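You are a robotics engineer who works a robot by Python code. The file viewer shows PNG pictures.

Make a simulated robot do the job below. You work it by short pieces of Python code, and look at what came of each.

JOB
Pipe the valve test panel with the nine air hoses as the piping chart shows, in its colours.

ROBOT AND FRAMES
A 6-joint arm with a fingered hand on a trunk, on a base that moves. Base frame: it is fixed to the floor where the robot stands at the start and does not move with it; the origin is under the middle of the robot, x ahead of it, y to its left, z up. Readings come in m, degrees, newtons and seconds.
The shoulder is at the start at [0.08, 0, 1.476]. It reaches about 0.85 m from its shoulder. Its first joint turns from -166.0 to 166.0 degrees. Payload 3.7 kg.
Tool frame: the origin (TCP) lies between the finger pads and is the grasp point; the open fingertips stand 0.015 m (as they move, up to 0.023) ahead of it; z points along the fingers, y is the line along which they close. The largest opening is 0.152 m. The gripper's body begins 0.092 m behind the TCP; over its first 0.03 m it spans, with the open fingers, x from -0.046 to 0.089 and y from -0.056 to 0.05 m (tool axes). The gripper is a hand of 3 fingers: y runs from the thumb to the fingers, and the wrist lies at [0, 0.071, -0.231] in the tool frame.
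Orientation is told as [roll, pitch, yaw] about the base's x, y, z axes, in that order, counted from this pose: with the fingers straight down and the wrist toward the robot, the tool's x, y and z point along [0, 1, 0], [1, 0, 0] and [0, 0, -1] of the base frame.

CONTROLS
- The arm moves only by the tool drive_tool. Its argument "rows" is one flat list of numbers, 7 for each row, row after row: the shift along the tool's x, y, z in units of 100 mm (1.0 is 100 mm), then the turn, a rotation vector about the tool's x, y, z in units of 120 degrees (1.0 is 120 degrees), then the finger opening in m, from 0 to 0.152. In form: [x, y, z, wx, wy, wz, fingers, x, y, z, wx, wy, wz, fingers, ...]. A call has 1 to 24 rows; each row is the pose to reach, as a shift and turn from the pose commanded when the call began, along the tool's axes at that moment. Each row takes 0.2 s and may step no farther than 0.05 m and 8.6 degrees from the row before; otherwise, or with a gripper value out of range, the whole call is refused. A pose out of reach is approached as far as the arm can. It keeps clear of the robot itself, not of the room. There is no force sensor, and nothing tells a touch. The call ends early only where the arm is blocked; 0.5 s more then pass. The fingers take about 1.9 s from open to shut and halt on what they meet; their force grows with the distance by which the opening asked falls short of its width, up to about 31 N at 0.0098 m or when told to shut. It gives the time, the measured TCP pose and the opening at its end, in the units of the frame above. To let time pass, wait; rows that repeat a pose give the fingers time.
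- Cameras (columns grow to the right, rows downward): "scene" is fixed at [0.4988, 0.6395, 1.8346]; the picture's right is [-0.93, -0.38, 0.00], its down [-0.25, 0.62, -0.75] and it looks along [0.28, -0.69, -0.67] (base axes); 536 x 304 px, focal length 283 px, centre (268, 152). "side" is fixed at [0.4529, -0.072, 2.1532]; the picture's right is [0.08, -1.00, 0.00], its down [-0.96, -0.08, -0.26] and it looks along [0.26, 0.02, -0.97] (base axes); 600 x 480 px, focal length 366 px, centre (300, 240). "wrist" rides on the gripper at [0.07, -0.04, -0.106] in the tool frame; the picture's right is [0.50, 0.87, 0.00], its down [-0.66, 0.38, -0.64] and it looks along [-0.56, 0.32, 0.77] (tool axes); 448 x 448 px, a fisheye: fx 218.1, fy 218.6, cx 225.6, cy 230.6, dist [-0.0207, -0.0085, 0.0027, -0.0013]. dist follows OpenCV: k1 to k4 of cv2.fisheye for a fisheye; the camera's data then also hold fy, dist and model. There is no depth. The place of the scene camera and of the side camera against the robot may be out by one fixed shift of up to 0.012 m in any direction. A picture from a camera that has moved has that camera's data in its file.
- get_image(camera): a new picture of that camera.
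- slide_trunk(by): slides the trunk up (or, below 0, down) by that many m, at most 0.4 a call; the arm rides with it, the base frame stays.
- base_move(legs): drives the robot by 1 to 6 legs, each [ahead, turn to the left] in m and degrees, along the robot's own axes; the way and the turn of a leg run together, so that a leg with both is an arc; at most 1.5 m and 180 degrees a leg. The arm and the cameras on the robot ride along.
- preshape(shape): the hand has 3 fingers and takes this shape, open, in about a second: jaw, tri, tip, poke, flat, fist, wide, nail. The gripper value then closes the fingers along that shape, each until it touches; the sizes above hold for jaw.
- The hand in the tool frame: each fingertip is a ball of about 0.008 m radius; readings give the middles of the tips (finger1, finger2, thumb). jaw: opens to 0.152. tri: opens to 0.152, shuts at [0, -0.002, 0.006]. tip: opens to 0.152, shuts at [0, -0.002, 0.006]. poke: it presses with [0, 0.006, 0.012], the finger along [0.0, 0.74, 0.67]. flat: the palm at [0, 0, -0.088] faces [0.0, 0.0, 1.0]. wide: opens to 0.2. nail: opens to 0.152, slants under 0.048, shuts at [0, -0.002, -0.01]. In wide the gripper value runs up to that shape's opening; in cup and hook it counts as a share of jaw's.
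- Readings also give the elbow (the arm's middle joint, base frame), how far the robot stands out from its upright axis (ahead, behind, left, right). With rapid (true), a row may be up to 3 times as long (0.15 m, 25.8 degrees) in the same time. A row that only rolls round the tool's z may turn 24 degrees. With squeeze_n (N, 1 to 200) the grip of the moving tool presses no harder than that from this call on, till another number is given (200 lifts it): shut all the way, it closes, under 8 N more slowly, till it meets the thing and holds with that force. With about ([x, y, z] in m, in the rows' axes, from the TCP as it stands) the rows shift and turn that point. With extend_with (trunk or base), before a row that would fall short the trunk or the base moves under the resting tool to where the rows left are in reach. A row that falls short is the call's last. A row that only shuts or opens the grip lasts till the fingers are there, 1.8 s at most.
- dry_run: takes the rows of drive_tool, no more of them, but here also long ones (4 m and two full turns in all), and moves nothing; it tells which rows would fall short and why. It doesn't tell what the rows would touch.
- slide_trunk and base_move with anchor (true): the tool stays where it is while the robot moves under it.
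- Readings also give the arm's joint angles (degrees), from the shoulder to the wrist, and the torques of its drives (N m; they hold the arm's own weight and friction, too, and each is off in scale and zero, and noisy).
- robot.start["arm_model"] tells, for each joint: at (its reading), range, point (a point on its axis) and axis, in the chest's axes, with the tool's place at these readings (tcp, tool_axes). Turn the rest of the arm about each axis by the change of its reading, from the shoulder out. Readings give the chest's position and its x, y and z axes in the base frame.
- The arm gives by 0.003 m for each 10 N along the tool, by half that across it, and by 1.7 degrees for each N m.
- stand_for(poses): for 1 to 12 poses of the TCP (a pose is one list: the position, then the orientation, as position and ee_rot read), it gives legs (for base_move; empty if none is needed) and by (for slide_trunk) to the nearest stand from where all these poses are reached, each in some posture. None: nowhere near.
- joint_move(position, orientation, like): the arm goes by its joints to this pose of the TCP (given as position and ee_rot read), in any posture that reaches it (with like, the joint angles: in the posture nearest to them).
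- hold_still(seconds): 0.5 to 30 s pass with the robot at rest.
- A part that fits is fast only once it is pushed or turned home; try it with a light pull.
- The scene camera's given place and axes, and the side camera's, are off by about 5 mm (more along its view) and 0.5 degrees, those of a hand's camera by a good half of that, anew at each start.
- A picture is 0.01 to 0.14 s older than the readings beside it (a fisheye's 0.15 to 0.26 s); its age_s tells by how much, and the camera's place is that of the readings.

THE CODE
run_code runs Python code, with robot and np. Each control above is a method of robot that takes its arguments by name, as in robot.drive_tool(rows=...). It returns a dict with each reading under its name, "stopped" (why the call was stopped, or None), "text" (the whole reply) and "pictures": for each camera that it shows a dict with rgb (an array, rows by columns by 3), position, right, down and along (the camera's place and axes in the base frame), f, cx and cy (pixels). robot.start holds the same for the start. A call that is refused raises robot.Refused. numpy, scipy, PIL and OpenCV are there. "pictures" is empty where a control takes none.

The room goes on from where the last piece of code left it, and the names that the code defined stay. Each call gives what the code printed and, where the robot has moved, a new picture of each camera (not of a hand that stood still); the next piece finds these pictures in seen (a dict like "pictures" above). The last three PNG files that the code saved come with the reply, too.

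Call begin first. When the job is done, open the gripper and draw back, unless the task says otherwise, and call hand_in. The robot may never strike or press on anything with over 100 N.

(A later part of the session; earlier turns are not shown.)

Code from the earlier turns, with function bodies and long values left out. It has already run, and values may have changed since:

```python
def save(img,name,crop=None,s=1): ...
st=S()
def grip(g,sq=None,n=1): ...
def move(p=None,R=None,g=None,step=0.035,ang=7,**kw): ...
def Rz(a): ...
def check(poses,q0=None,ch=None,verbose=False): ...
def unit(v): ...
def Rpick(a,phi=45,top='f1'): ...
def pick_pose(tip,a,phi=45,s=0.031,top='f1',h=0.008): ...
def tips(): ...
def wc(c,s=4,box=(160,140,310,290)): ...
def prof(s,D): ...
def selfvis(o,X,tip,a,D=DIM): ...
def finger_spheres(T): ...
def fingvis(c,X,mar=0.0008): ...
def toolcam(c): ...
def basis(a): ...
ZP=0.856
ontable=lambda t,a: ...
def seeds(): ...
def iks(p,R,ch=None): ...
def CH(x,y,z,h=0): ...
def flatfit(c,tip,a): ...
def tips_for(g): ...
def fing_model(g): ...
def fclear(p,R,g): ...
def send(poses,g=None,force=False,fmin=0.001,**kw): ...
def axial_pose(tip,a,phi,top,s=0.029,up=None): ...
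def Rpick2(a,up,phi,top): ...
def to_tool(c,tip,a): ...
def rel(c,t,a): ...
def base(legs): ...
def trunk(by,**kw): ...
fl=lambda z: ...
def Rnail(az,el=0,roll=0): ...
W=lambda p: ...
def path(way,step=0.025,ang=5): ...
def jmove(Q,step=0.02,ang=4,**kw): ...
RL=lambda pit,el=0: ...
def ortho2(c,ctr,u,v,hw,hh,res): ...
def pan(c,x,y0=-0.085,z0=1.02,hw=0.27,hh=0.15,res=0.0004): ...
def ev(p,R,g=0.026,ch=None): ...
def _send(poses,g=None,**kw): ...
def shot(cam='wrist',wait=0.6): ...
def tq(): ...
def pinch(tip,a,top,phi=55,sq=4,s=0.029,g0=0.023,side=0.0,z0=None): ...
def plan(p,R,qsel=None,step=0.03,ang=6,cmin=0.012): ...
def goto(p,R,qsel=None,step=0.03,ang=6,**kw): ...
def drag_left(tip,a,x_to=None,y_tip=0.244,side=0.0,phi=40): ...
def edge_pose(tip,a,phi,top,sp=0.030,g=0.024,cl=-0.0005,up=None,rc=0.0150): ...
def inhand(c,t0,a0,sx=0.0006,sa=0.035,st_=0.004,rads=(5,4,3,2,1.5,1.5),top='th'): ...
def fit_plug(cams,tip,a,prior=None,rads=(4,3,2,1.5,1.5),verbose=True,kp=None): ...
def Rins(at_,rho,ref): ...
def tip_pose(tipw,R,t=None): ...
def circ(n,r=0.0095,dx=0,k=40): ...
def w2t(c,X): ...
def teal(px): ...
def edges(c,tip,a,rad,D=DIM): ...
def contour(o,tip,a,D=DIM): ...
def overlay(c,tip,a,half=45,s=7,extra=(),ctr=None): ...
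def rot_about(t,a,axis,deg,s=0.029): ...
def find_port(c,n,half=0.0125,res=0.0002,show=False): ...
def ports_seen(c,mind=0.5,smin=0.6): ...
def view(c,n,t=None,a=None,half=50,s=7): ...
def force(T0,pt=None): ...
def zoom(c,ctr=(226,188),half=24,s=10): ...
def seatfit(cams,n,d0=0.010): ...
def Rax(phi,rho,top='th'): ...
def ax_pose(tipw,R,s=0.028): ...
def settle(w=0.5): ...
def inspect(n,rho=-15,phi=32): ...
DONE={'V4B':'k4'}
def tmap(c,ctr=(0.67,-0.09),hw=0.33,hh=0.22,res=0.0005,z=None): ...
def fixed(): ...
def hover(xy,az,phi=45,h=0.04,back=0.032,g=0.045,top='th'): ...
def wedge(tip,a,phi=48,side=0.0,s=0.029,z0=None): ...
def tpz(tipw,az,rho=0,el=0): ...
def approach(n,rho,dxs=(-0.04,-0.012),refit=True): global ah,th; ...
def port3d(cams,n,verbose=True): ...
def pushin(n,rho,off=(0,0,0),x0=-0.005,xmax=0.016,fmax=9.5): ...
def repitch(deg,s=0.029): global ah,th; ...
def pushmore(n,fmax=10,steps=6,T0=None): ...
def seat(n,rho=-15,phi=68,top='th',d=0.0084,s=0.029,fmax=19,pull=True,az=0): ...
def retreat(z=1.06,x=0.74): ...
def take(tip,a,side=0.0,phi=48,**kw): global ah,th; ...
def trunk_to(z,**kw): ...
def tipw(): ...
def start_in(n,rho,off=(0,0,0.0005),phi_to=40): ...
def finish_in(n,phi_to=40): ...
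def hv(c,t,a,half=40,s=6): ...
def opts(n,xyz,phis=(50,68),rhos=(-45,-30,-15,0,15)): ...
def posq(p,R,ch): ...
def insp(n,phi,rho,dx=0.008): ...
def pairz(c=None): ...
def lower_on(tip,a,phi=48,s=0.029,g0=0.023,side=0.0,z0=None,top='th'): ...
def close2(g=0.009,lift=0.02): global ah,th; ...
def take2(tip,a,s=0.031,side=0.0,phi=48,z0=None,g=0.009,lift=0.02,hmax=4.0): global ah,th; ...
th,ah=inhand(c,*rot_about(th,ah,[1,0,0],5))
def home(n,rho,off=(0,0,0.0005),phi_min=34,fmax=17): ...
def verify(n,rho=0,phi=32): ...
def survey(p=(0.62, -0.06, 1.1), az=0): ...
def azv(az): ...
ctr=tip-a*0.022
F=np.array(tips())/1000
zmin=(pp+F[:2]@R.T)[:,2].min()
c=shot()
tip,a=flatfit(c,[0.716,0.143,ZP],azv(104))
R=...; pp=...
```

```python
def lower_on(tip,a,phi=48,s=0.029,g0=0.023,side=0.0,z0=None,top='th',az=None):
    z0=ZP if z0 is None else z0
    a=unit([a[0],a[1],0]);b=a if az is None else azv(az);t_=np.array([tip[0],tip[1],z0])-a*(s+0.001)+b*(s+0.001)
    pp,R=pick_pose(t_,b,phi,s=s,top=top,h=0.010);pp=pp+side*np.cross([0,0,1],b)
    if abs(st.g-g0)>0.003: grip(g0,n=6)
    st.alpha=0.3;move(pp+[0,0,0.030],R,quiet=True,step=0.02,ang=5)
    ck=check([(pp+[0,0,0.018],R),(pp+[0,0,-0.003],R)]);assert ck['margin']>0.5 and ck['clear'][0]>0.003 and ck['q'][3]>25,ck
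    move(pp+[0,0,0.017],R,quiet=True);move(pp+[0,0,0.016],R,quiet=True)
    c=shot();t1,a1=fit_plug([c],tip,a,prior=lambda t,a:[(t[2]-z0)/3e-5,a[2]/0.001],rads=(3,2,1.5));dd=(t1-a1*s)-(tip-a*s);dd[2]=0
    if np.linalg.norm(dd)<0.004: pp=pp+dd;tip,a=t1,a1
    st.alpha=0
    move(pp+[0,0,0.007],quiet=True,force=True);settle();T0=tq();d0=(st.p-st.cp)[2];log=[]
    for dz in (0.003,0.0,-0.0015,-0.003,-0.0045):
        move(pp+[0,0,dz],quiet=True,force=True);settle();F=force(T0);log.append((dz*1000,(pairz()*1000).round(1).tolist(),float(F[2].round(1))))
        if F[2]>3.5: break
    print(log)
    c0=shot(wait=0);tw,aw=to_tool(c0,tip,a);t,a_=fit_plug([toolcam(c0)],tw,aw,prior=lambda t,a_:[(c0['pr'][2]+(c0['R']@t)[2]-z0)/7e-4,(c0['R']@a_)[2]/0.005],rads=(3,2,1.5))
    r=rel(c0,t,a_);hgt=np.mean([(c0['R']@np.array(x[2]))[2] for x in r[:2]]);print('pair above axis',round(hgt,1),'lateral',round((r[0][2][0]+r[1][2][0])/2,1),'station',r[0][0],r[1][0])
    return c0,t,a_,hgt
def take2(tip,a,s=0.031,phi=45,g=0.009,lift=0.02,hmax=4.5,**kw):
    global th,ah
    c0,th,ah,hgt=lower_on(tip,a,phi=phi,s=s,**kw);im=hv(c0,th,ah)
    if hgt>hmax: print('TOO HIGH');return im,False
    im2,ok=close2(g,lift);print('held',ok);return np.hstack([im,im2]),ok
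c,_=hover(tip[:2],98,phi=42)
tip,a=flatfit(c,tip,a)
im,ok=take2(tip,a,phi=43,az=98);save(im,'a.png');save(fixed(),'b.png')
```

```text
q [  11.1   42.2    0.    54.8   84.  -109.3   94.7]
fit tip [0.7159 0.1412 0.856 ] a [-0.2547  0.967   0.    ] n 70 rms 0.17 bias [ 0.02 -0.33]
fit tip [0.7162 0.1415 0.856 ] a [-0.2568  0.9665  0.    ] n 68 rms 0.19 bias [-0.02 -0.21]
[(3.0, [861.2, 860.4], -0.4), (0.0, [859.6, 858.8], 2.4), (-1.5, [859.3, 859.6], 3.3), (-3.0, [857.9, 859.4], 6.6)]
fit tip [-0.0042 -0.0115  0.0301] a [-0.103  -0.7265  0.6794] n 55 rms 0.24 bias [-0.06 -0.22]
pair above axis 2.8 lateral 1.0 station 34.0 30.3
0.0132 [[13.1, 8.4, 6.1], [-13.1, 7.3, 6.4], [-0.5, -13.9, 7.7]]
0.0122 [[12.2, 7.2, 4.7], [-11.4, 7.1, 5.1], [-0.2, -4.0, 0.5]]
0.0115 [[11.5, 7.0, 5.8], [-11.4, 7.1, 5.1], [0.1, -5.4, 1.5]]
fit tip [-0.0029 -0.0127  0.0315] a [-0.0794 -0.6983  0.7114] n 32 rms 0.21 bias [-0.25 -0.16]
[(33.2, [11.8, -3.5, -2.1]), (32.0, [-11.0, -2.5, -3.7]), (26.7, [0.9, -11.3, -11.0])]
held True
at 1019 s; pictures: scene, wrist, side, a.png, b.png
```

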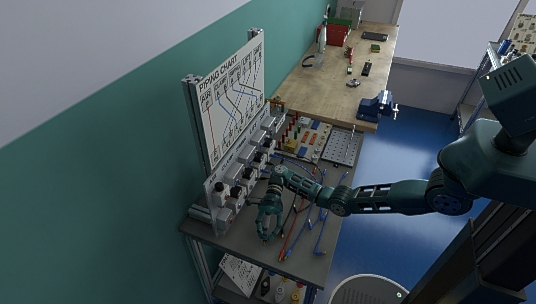

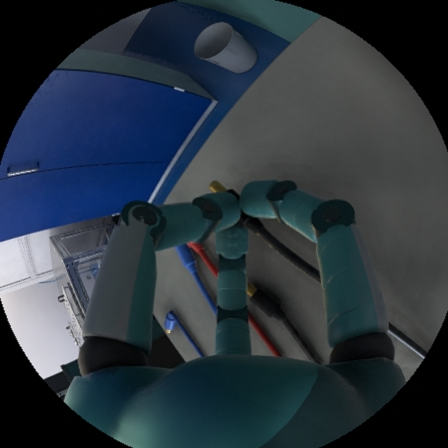

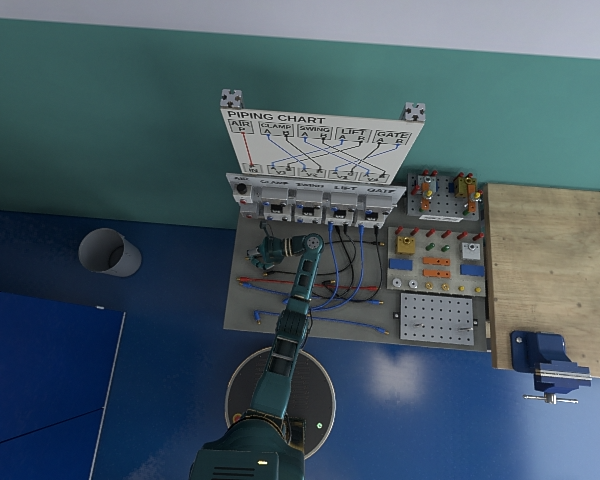

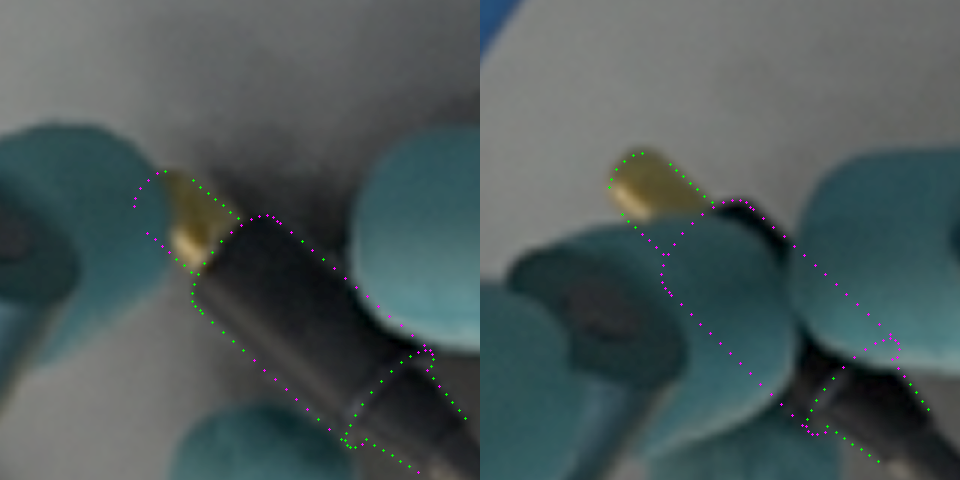

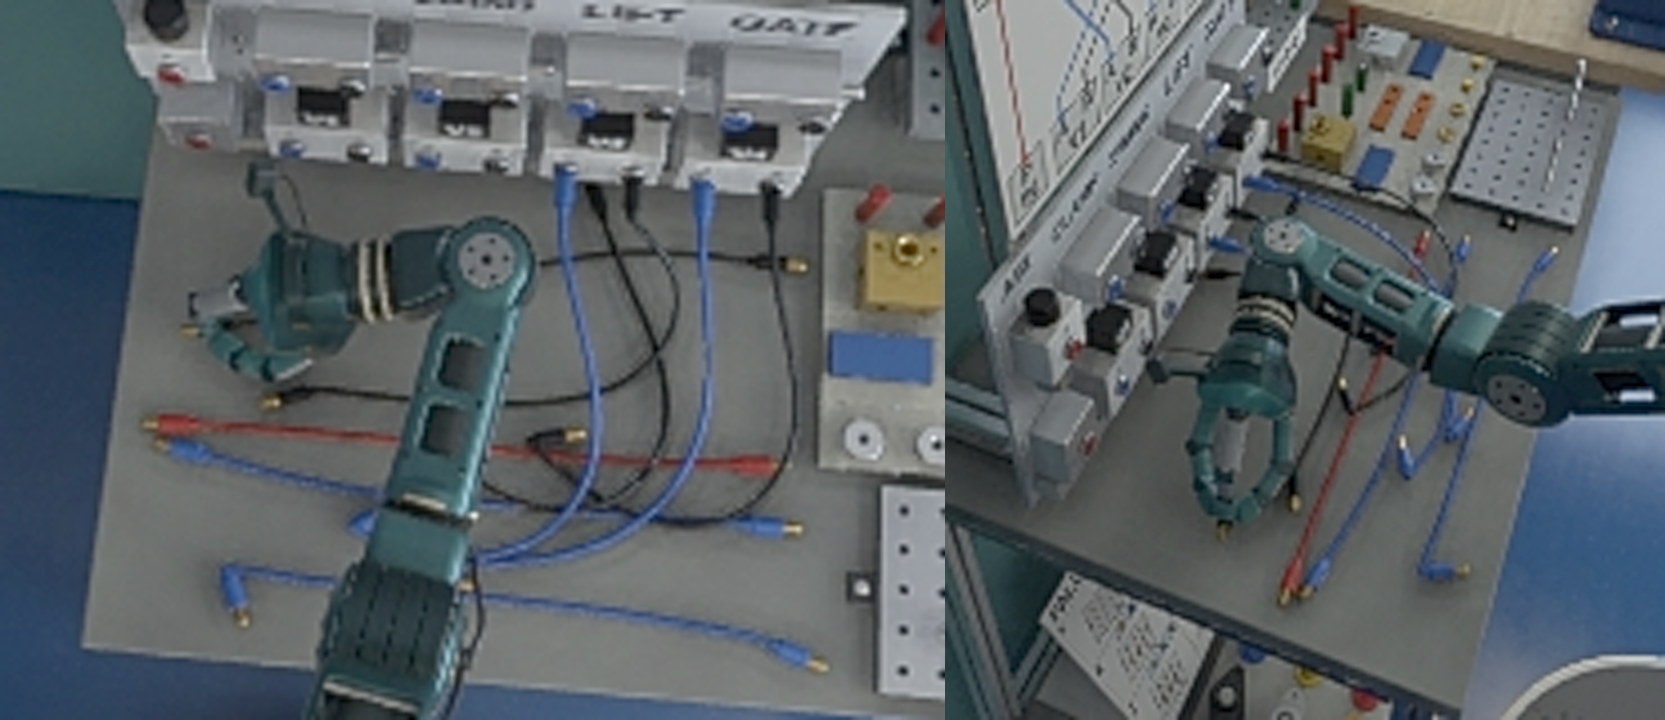

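```python
grip(0.0052,n=3);c=shot();print(st.r['grip_width'],tips());th,ah=inhand(c,th,ah);print([(float(r[0]),r[2]) for r in rel(c,th,ah)])
save(hv(c,th,ah),'a.png')
```

```text
0.0106 [[10.8, 6.3, 4.9], [-9.5, 6.2, 5.0], [0.1, 0.3, -1.2]]
fit tip [-0.0003 -0.0122  0.0312] a [-0.0129 -0.7069  0.7072] n 29 rms 0.12 bias [-0.33 -0.02]
[(31.8, [10.7, -4.0, -3.8]), (31.4, [-9.6, -3.8, -4.0]), (31.7, [-0.0, -9.9, -9.9])]
at 1021 s; pictures: scene, wrist, side, a.png
```

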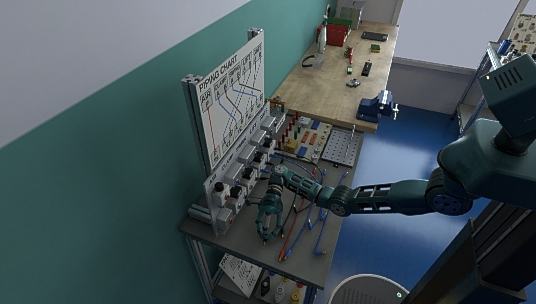

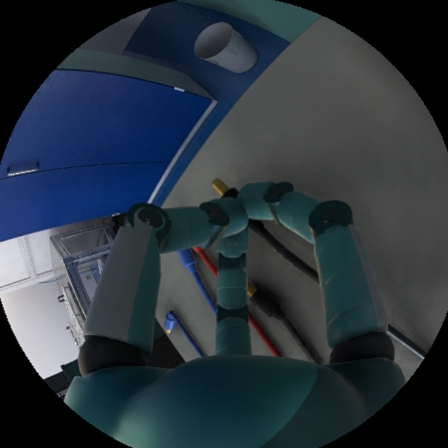

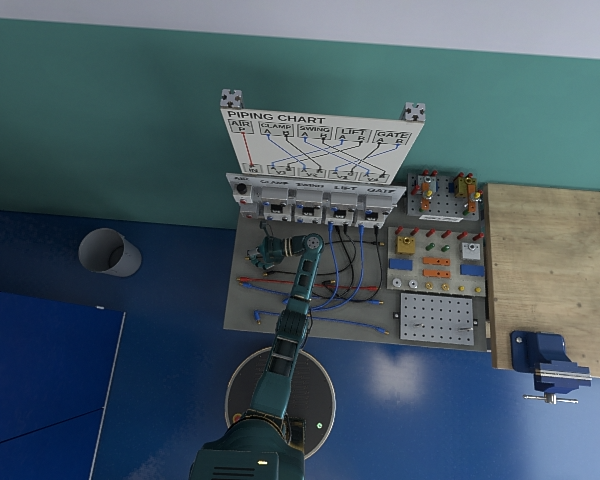

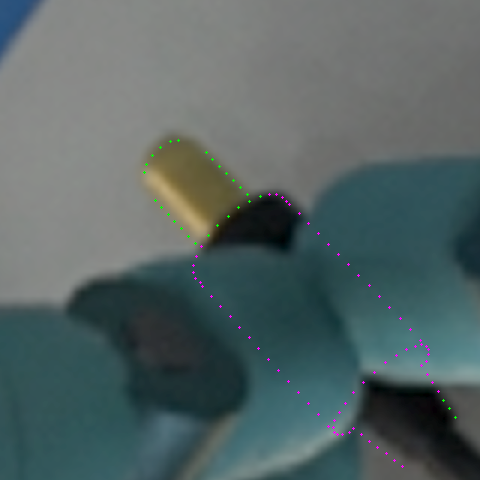

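```python
send(path([tpz([0.715,0.19,0.95],90),tpz([0.71,0.20,1.03],75)],0.025,5),quiet=True)
trunk_to(1.46);z=tipw()[2]
send(path([tpz([0.71,0.16,z+0.03],55)],0.02,4),quiet=True)
c=shot();th,ah=inhand(c,th,ah);print(tips(),tipw(),st.q)
save(hv(c,th,ah),'a.png');save(fixed(),'b.png')
```

```text
trunk [0.1589, 0.0013, 1.4562] p [0.7007 0.1694 1.257 ]
fit tip [-0.0007 -0.0129  0.0315] a [-0.0182 -0.7531  0.6577] n 39 rms 0.17 bias [-0.48 -0.11]
[[9.9, 6.8, 4.6], [-9.5, 6.2, 5.0], [-0.6, 0.9, -1.6]] [0.7107 0.1621 1.2834] [  8.6  27.8   0.  127.1  65.1 -79.9 157.5]
at 1029 s; pictures: scene, wrist, side, a.png, b.png
```

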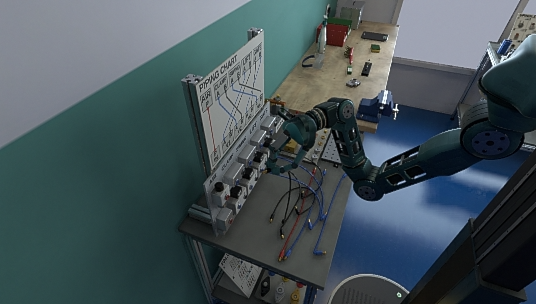

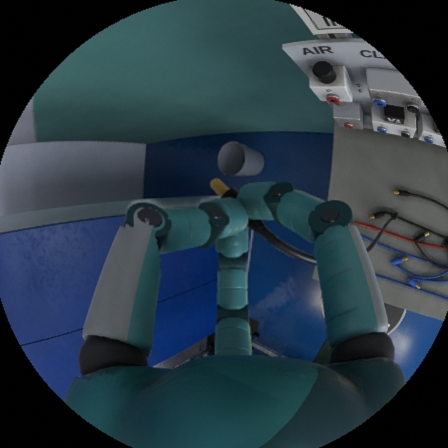

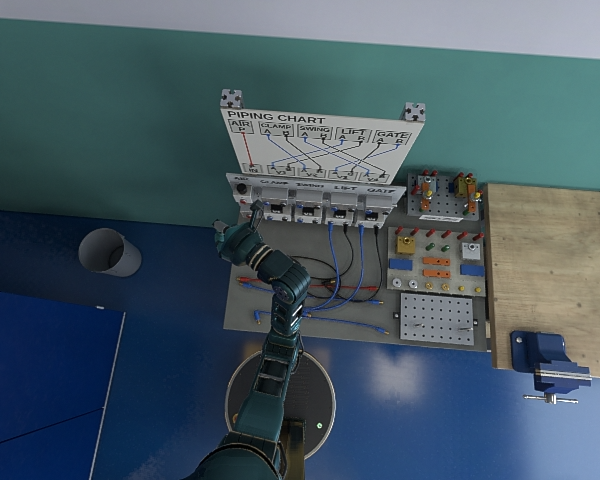

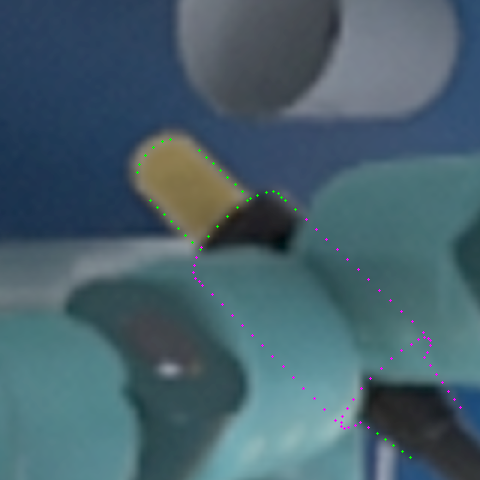

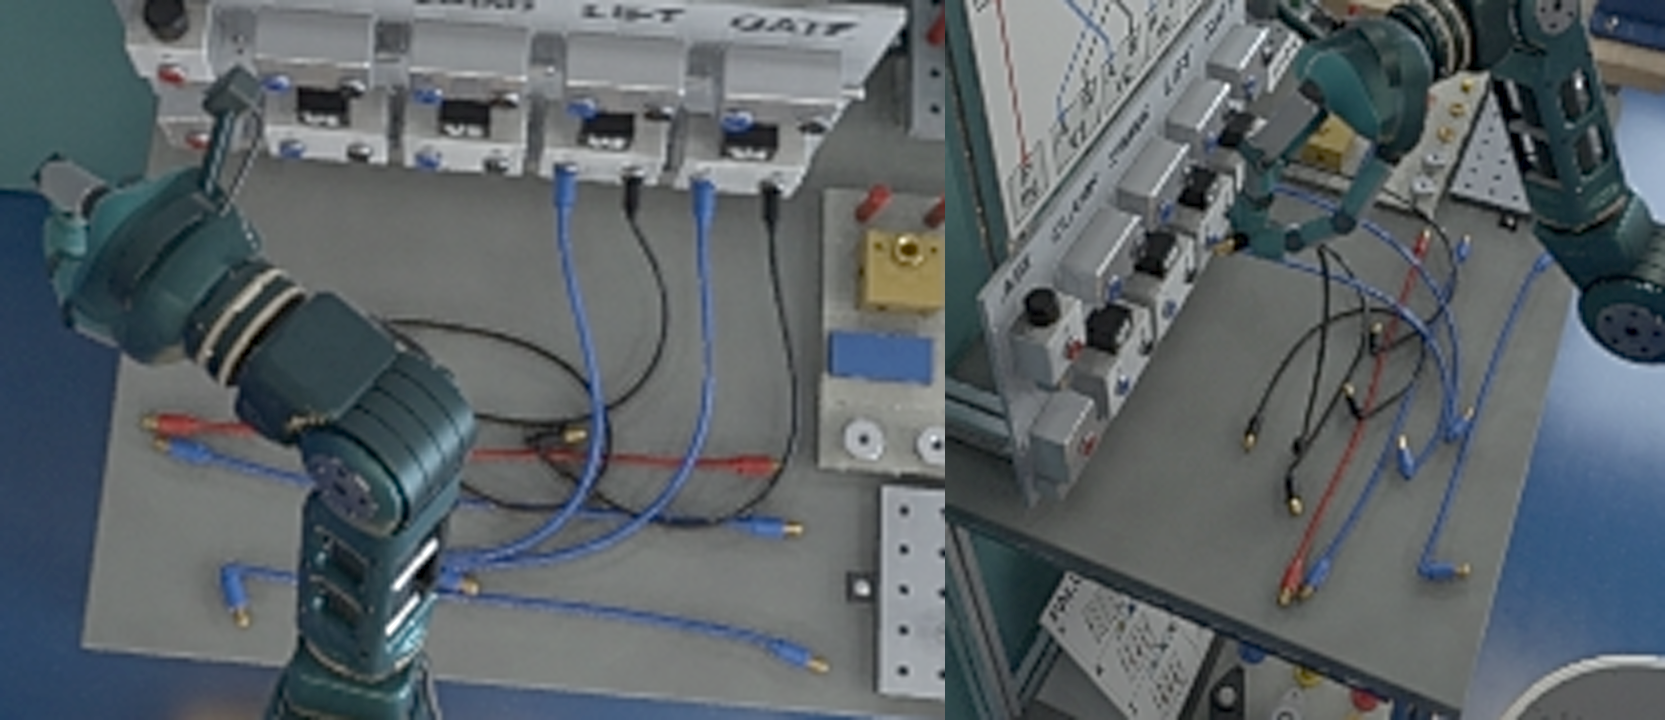

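```python
z=tipw()[2]
send(path([tpz([0.72,0.07,z],32,-12)],0.015,4),quiet=True)
trunk_to(1.40)
send(path([tpz([0.745,0.0,1.12],15,-12),tpz([0.77,-0.06,1.03],5,-8),tpz([0.785,-0.09,0.97],0,0)],0.02,4),quiet=True)
c=shot();th,ah=inhand(c,*rot_about(th,ah,[1,0,0],5))
ims,c=approach('V2B',0,(-0.04,-0.012));print(rel(c,th,ah))
save(np.hstack(ims),'a.png');save(fixed(),'b.png')
```

```text
trunk [0.1596, 0.0001, 1.4039] p [0.6939 0.057  1.2466]
fit tip [ 0.0001 -0.0143  0.03  ] a [ 0.0048 -0.7957  0.6056] n 39 rms 0.18 bias [-0.15 -0.13]
fit tip [-0.0003 -0.0142  0.0301] a [-0.0089 -0.7931  0.609 ] n 37 rms 0.17 bias [-0.3  -0.08]
-0.04 tip-port [-39.8   1.2  -0.3] axis [ 1.     0.013 -0.003] port (array([ 0.    , -0.0002, -0.0006]), 0.7578063607215881, 0.9780439138412476)
fit tip [-0.0002 -0.0145  0.0297] a [-0.005  -0.8026  0.5965] n 38 rms 0.18 bias [-0.09 -0.11]
-0.012 tip-port [-11.4  -0.    0.5] axis [ 1.    -0.002  0.019] port (array([ 0.    , -0.0006, -0.0002]), 0.6677197813987732, 1.0)
q [ 14.2  14.4   0.   87.3  29.1 -27.2 150.1] [[9.9, 6.8, 4.6], [-9.5, 6.2, 5.0], [-0.6, 0.9, -1.6]]
[(np.float64(32.1), np.float64(12.4), [9.9, -4.5, -5.9]), (np.float64(31.3), np.float64(12.1), [-9.5, -4.4, -6.0]), (np.float64(31.0), np.float64(15.9), [-0.6, -9.5, -12.8])]
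at 1040 s; pictures: scene, wrist, side, a.png, b.png
```

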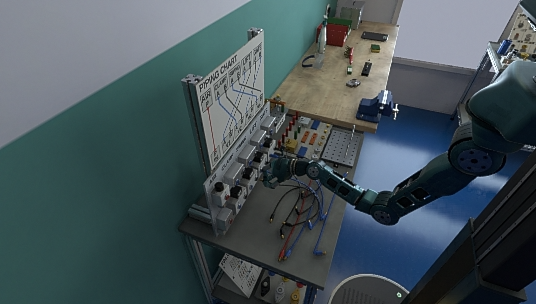

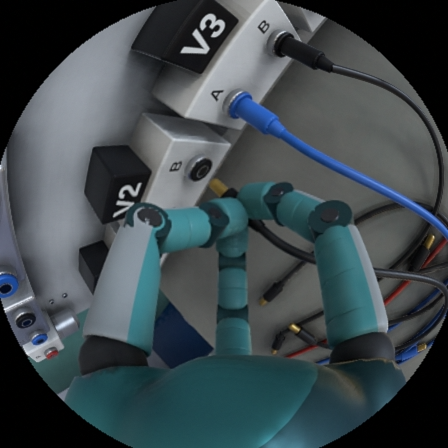

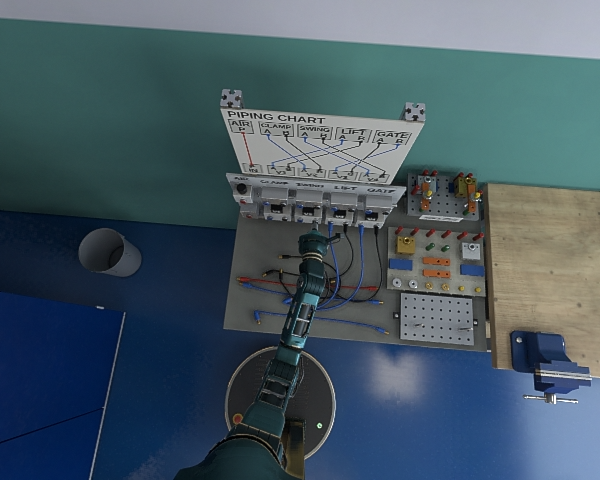

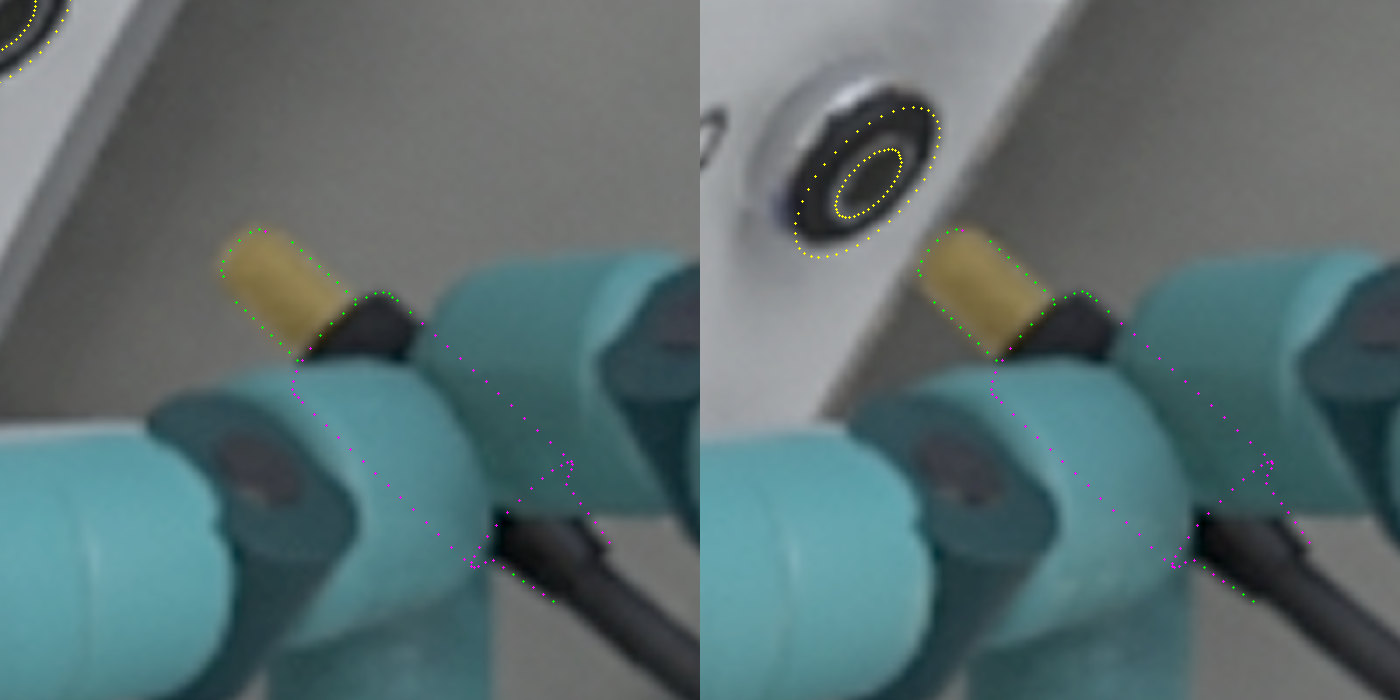

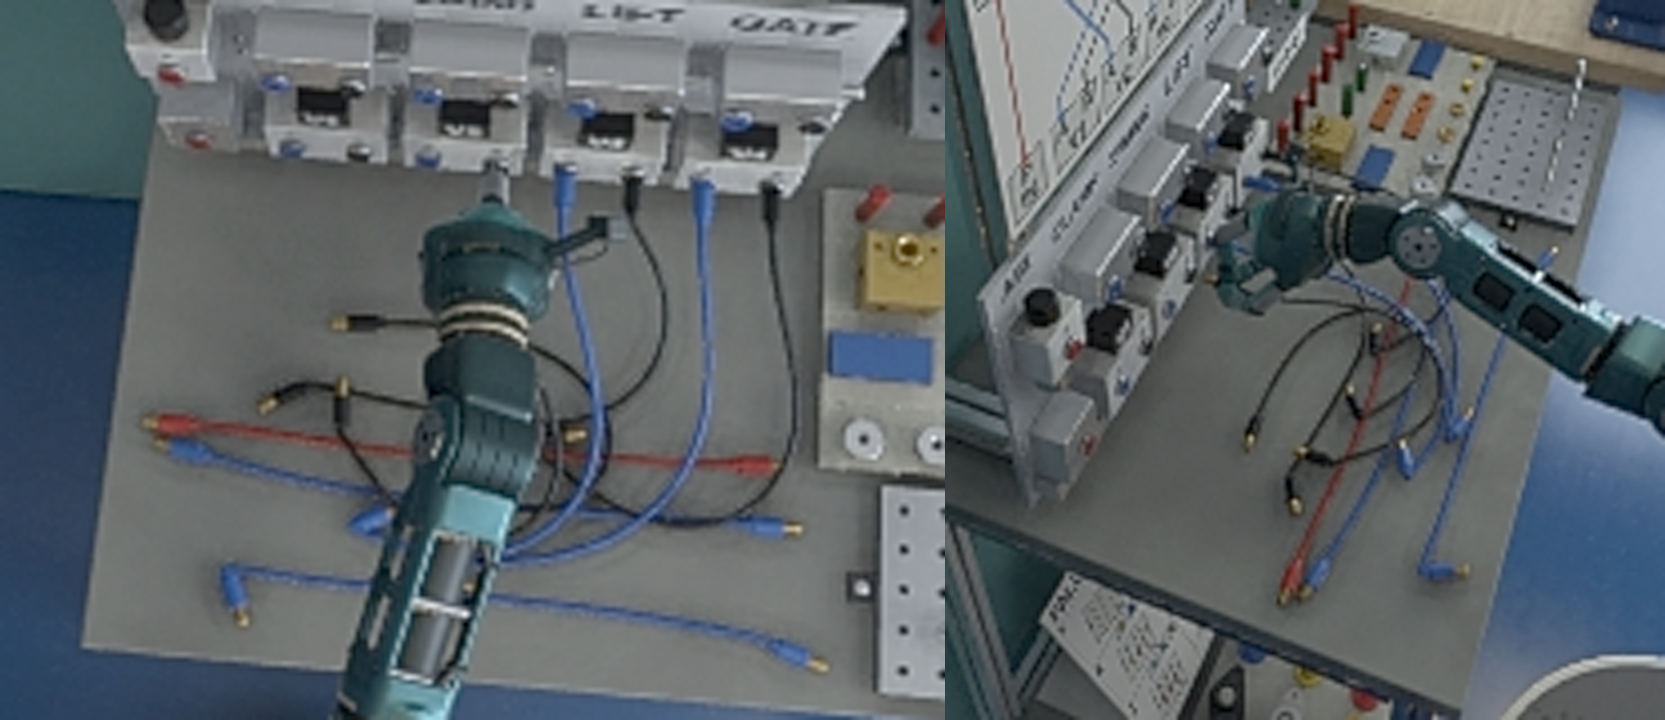

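```python
im,ok=home('V2B',0,off=(0,0,0),phi_min=39);save(im,'a.png')
if ok: save(verify('V2B',0),'b.png')
```

```text
[(-2, -1.6, [-0.4, 0.0, -0.0]), (0, -0.5, [-0.7, -0.1, 0.3]), (2, 1.2, [-0.2, -0.1, -0.1]), (4, 3.0, [-2.7, -0.0, -0.1]), 'repitch', (6, 3.8, [-0.6, -0.7, 0.1]), (8, 5.6, [-0.5, -0.7, 0.2]), (10, 7.7, [-2.2, -0.2, 1.0]), (12, 8.4, [-4.7, -0.5, 0.9]), (14, 8.6, [-6.0, -0.5, 1.3]), (16, 11.2, [-8.5, -0.3, 1.8]), (18, 11.7, [-9.0, -0.3, 1.9]), (20, 15.5, [-10.8, -0.1, 3.3]), (22, 16.7, [-9.2, -0.2, 2.6]), (24, 18.2, [-9.9, -0.2, 2.5])] [[9.8, 5.7, 3.8], [-9.5, 6.2, 5.0], [-0.6, 0.9, -1.6]]
fit tip [ 0.8638 -0.093   0.9451] a [ 0.9982 -0.0171  0.0572] n 74 rms 0.27 bias [ 0.   -0.16]
V2B depth [15.2 -0.1 -0.1]
at 1062 s; pictures: scene, wrist, side, a.png, b.png
```

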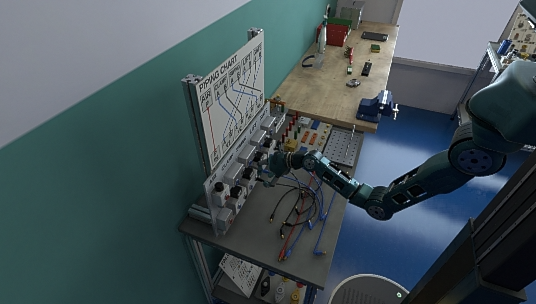

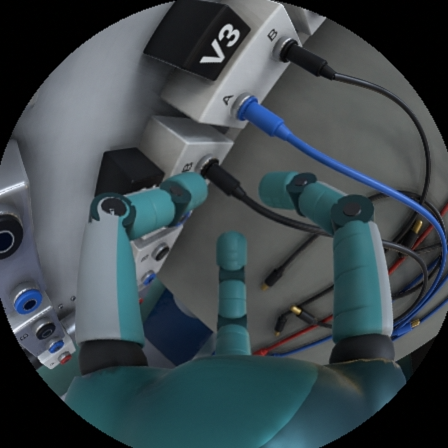

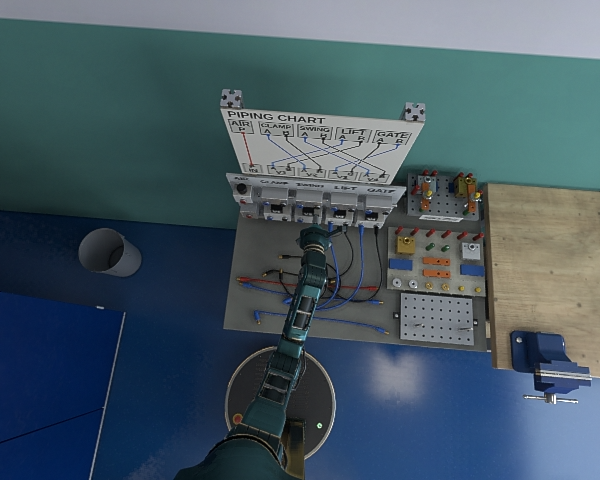

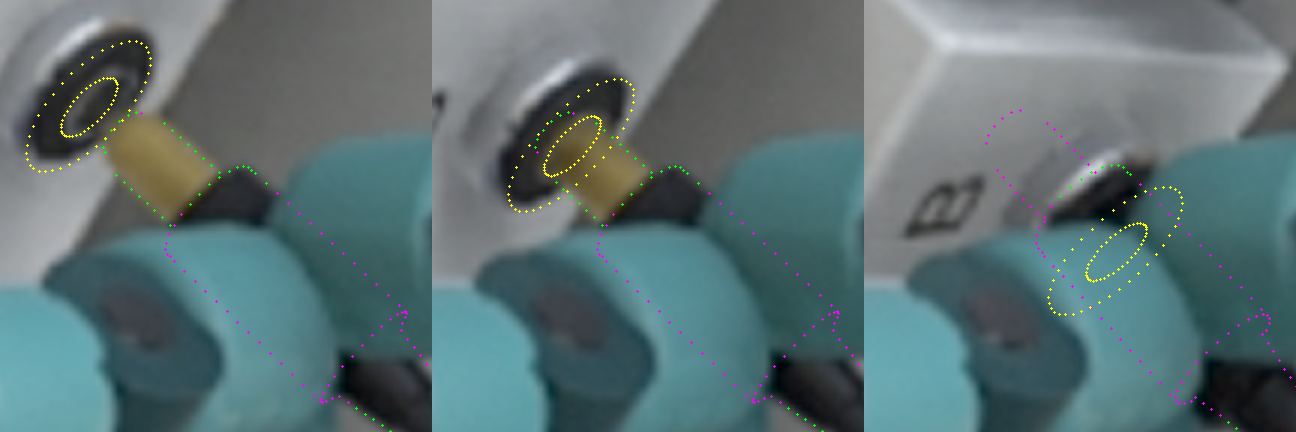

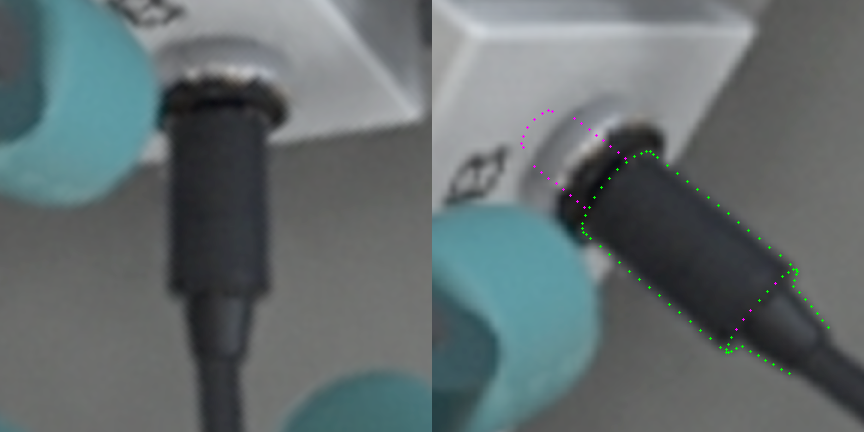

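```python
DONE['V2B']='k1'
retreat(1.06)
trunk_to(1.32,anchor=True)
grip(0.10,n=5)
R=Rz(60)@Rax(30,0);goto(np.array([0.66,0.10,1.0]),R,quiet=True);c=shot();print(st.q,tips())
save(tmap(c,(0.66,0.03),0.17,0.19,0.0004),'a.png')
np.set_printoptions(suppress=True);print((fing_model(0.10)*1000).round(0)[::2])
```

```text
trunk [0.1581, -0.0006, 1.3216] p [ 0.7394 -0.093   1.0593]
[  9.6  16.    0.  119.2  61.5 -90.3 138.9] [[50.8, 29.3, 5.9], [-50.0, 28.6, 5.0], [0.0, -58.3, 6.4]]
[[ 50.  29.   6.   8.]
 [ 52.  30.  -9.  10.]
 [ 53.  30. -23.  10.]
 [ 53.  31. -38.  10.]
 [ 48.  27. -59.  10.]
 [ 37.  21. -86.  10.]
 [-50.  29.   6.   8.]
 [-52.  30.  -9.  10.]
 [-53.  30. -23.  10.]
 [-53.  31. -38.  10.]
 [-48.  27. -59.  10.]
 [-37.  21. -86.  10.]
 [ -0. -58.   6.   8.]
 [ -0. -60.  -9.  10.]
 [ -0. -61. -23.  10.]
 [ -0. -61. -38.  10.]
 [ -0. -55. -59.  10.]
 [ -0. -42. -86.  10.]]
at 1071 s; pictures: scene, wrist, side, a.png
```

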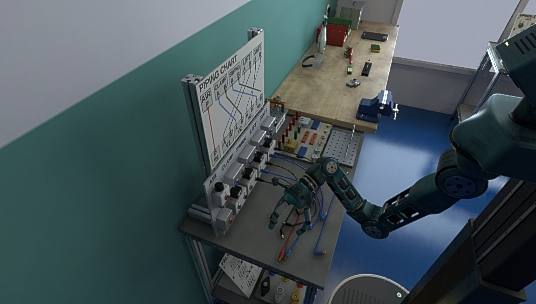

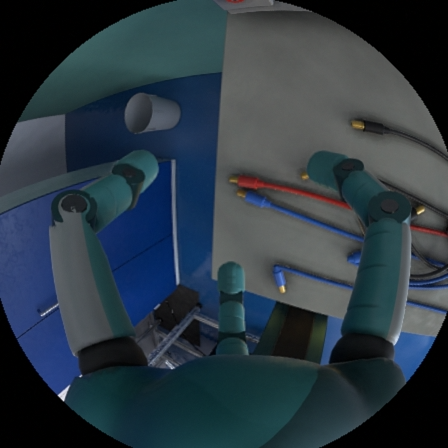

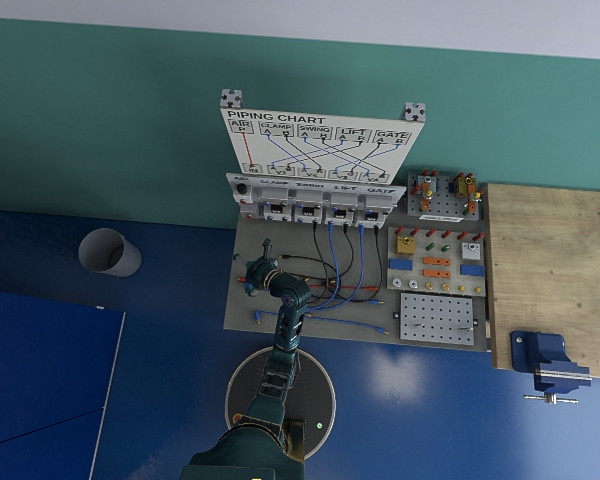

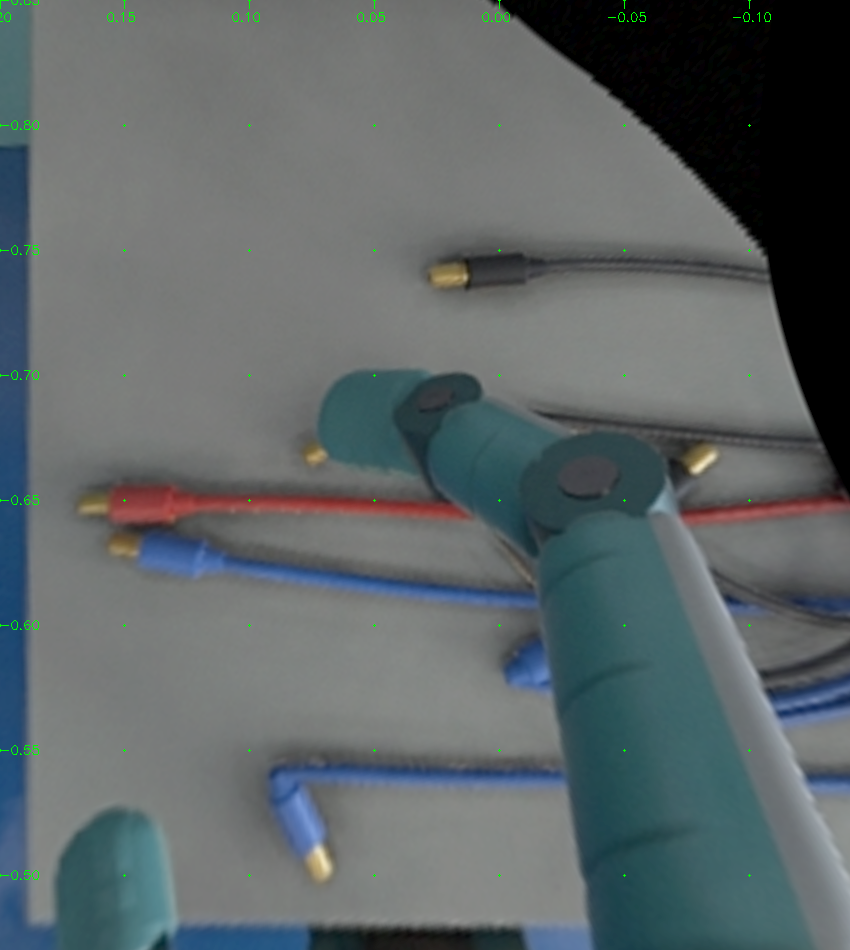

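```python
def rake(pts,az,f=1,phi=12,rho=None,g=0.10,z=0.8592,h=0.03,dry=False):
    rho={0:14,1:-14,2:0}[f] if rho is None else rho
    R=Rz(az)@Rax(phi,rho)
    if abs(st.g-g)>0.004: grip(g,n=6)
    T=np.array(tips())/1000;P=[np.array([x,y,z])-R@T[f] for x,y in pts]
    print('tips z',(P[0]+T@R.T).round(3).tolist(),ev(P[0],R),ev(P[-1],R))
    if dry: return
    st.alpha=0.3
    goto(P[0]+[0,0,h+0.03],R,quiet=True);move(P[0]+[0,0,0.014],quiet=True);move(P[0]+[0,0,0.012],quiet=True);c0=shot()
    ck=check([(p,R) for p in P]);assert ck['margin']>0.5 and ck['clear'][0]>0.003,ck
    st.alpha=0;move(P[0],quiet=True,force=True,step=0.005)
    send(path([(p,R) for p in P[1:]],0.008,3),quiet=True,force=True)
    d=P[-1]-P[-2];move(st.cp-unit(d)*0.003+[0,0,0.003],quiet=True,force=True);st.alpha=0.3;move(st.cp+[0,0,h],quiet=True,force=True)
    return c0,shot()
rake([(0.634,0.088),(0.672,0.10)],70,dry=True)
```

```text
tips z [[0.726, 0.054, 0.883], [0.634, 0.088, 0.859], [0.705, 0.153, 0.887]] [([0, 13, 0, 104, 43, -84, 113], 0.086, 'table')] [([-2, 19, 0, 95, 43, -81, 112], 0.067, 'air')]
at 1071 s; pictures: none, as the robot has not moved
```

```python
c0,c=rake([(0.634,0.088),(0.672,0.10)],70)
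move(st.cp+[-0.02,0,0.06],Rz(60)@Rax(30,0),quiet=True);c=shot()
save(np.hstack([tmap(c0,(0.66,0.09),0.10,0.12,0.0004),tmap(c,(0.68,0.06),0.14,0.12,0.0004)]),'a.png')
```

```text
tips z [[0.726, 0.054, 0.883], [0.634, 0.088, 0.859], [0.705, 0.153, 0.887]] [([0, 13, 0, 104, 43, -84, 113], 0.086, 'table')] [([-2, 19, 0, 95, 43, -81, 112], 0.067, 'air')]
at 1081 s; pictures: scene, wrist, side, a.png
```

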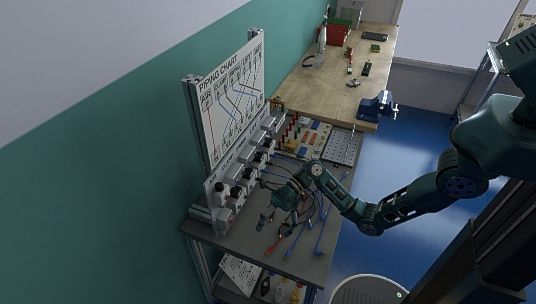

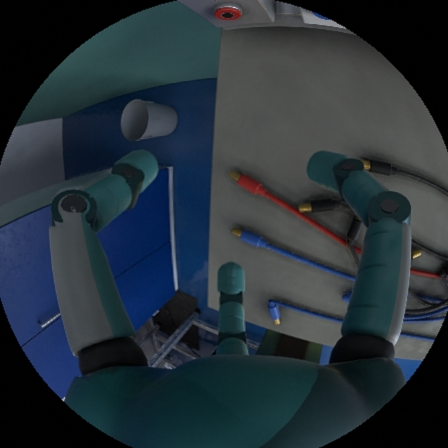

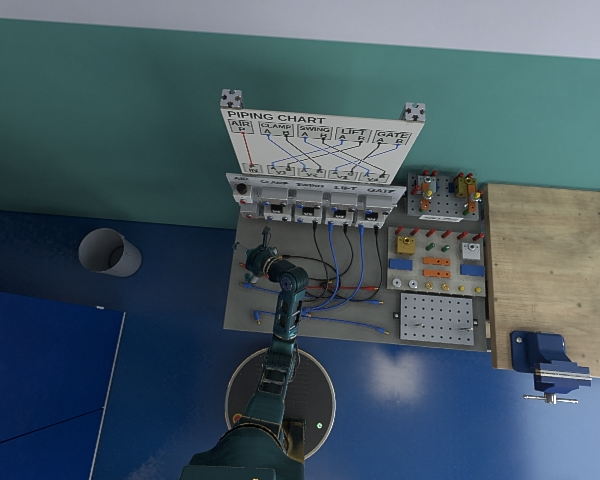

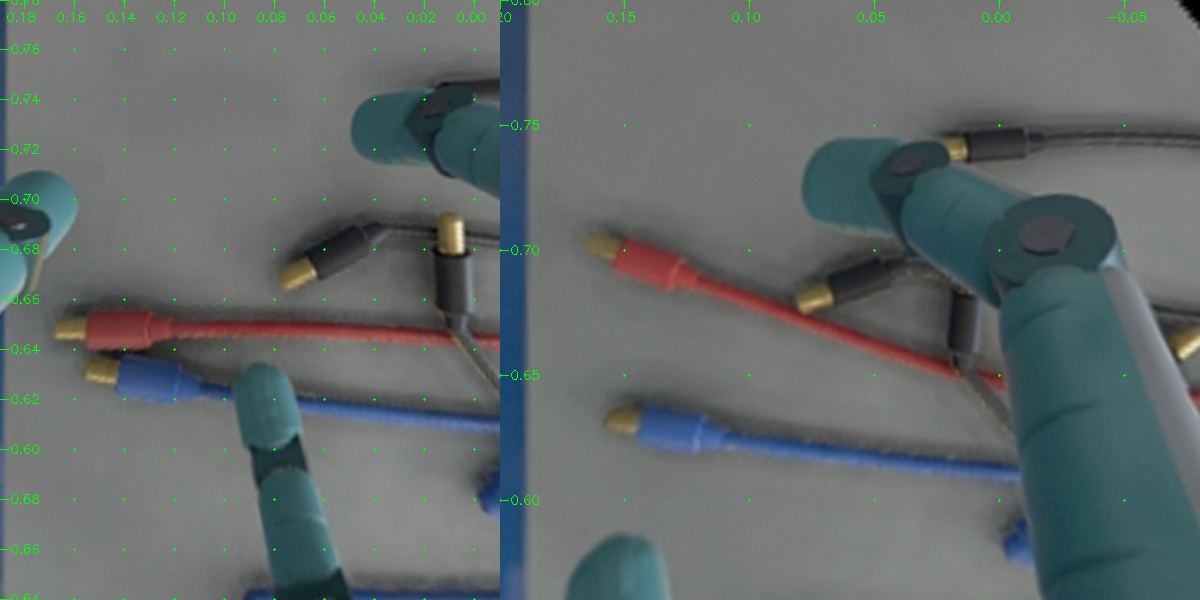

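```python
tip,a=flatfit(c,[0.741,0.029,ZP],azv(92)) if False else (np.array([0.741,0.029,ZP]),azv(92))
grip(0.04,n=6)
pp,R=pick_pose(tip,azv(88),25,s=0.028,top='th',h=0.01);print(ev(pp,R))
c,_=hover(tip[:2],88,phi=25,g=0.04,back=0.025)
tip,a=flatfit(c,tip,a)
save(np.hstack([overlay(c,tip,a),tmap(c,(0.73,0.0),0.07875,0.07875,0.00025)]),'a.png');save(fixed(),'b.png')
```

```text
[([18, 44, 0, 43, 63, -102, 80], 0.024, 'low')]
q [  18.2   42.3    0.    51.1   64.9 -105.4   86.1]
fit tip [0.7382 0.0278 0.856 ] a [-0.0946  0.9955  0.    ] n 79 rms 0.2 bias [ 0.33 -0.33]
at 1087 s; pictures: scene, wrist, side, a.png, b.png
```

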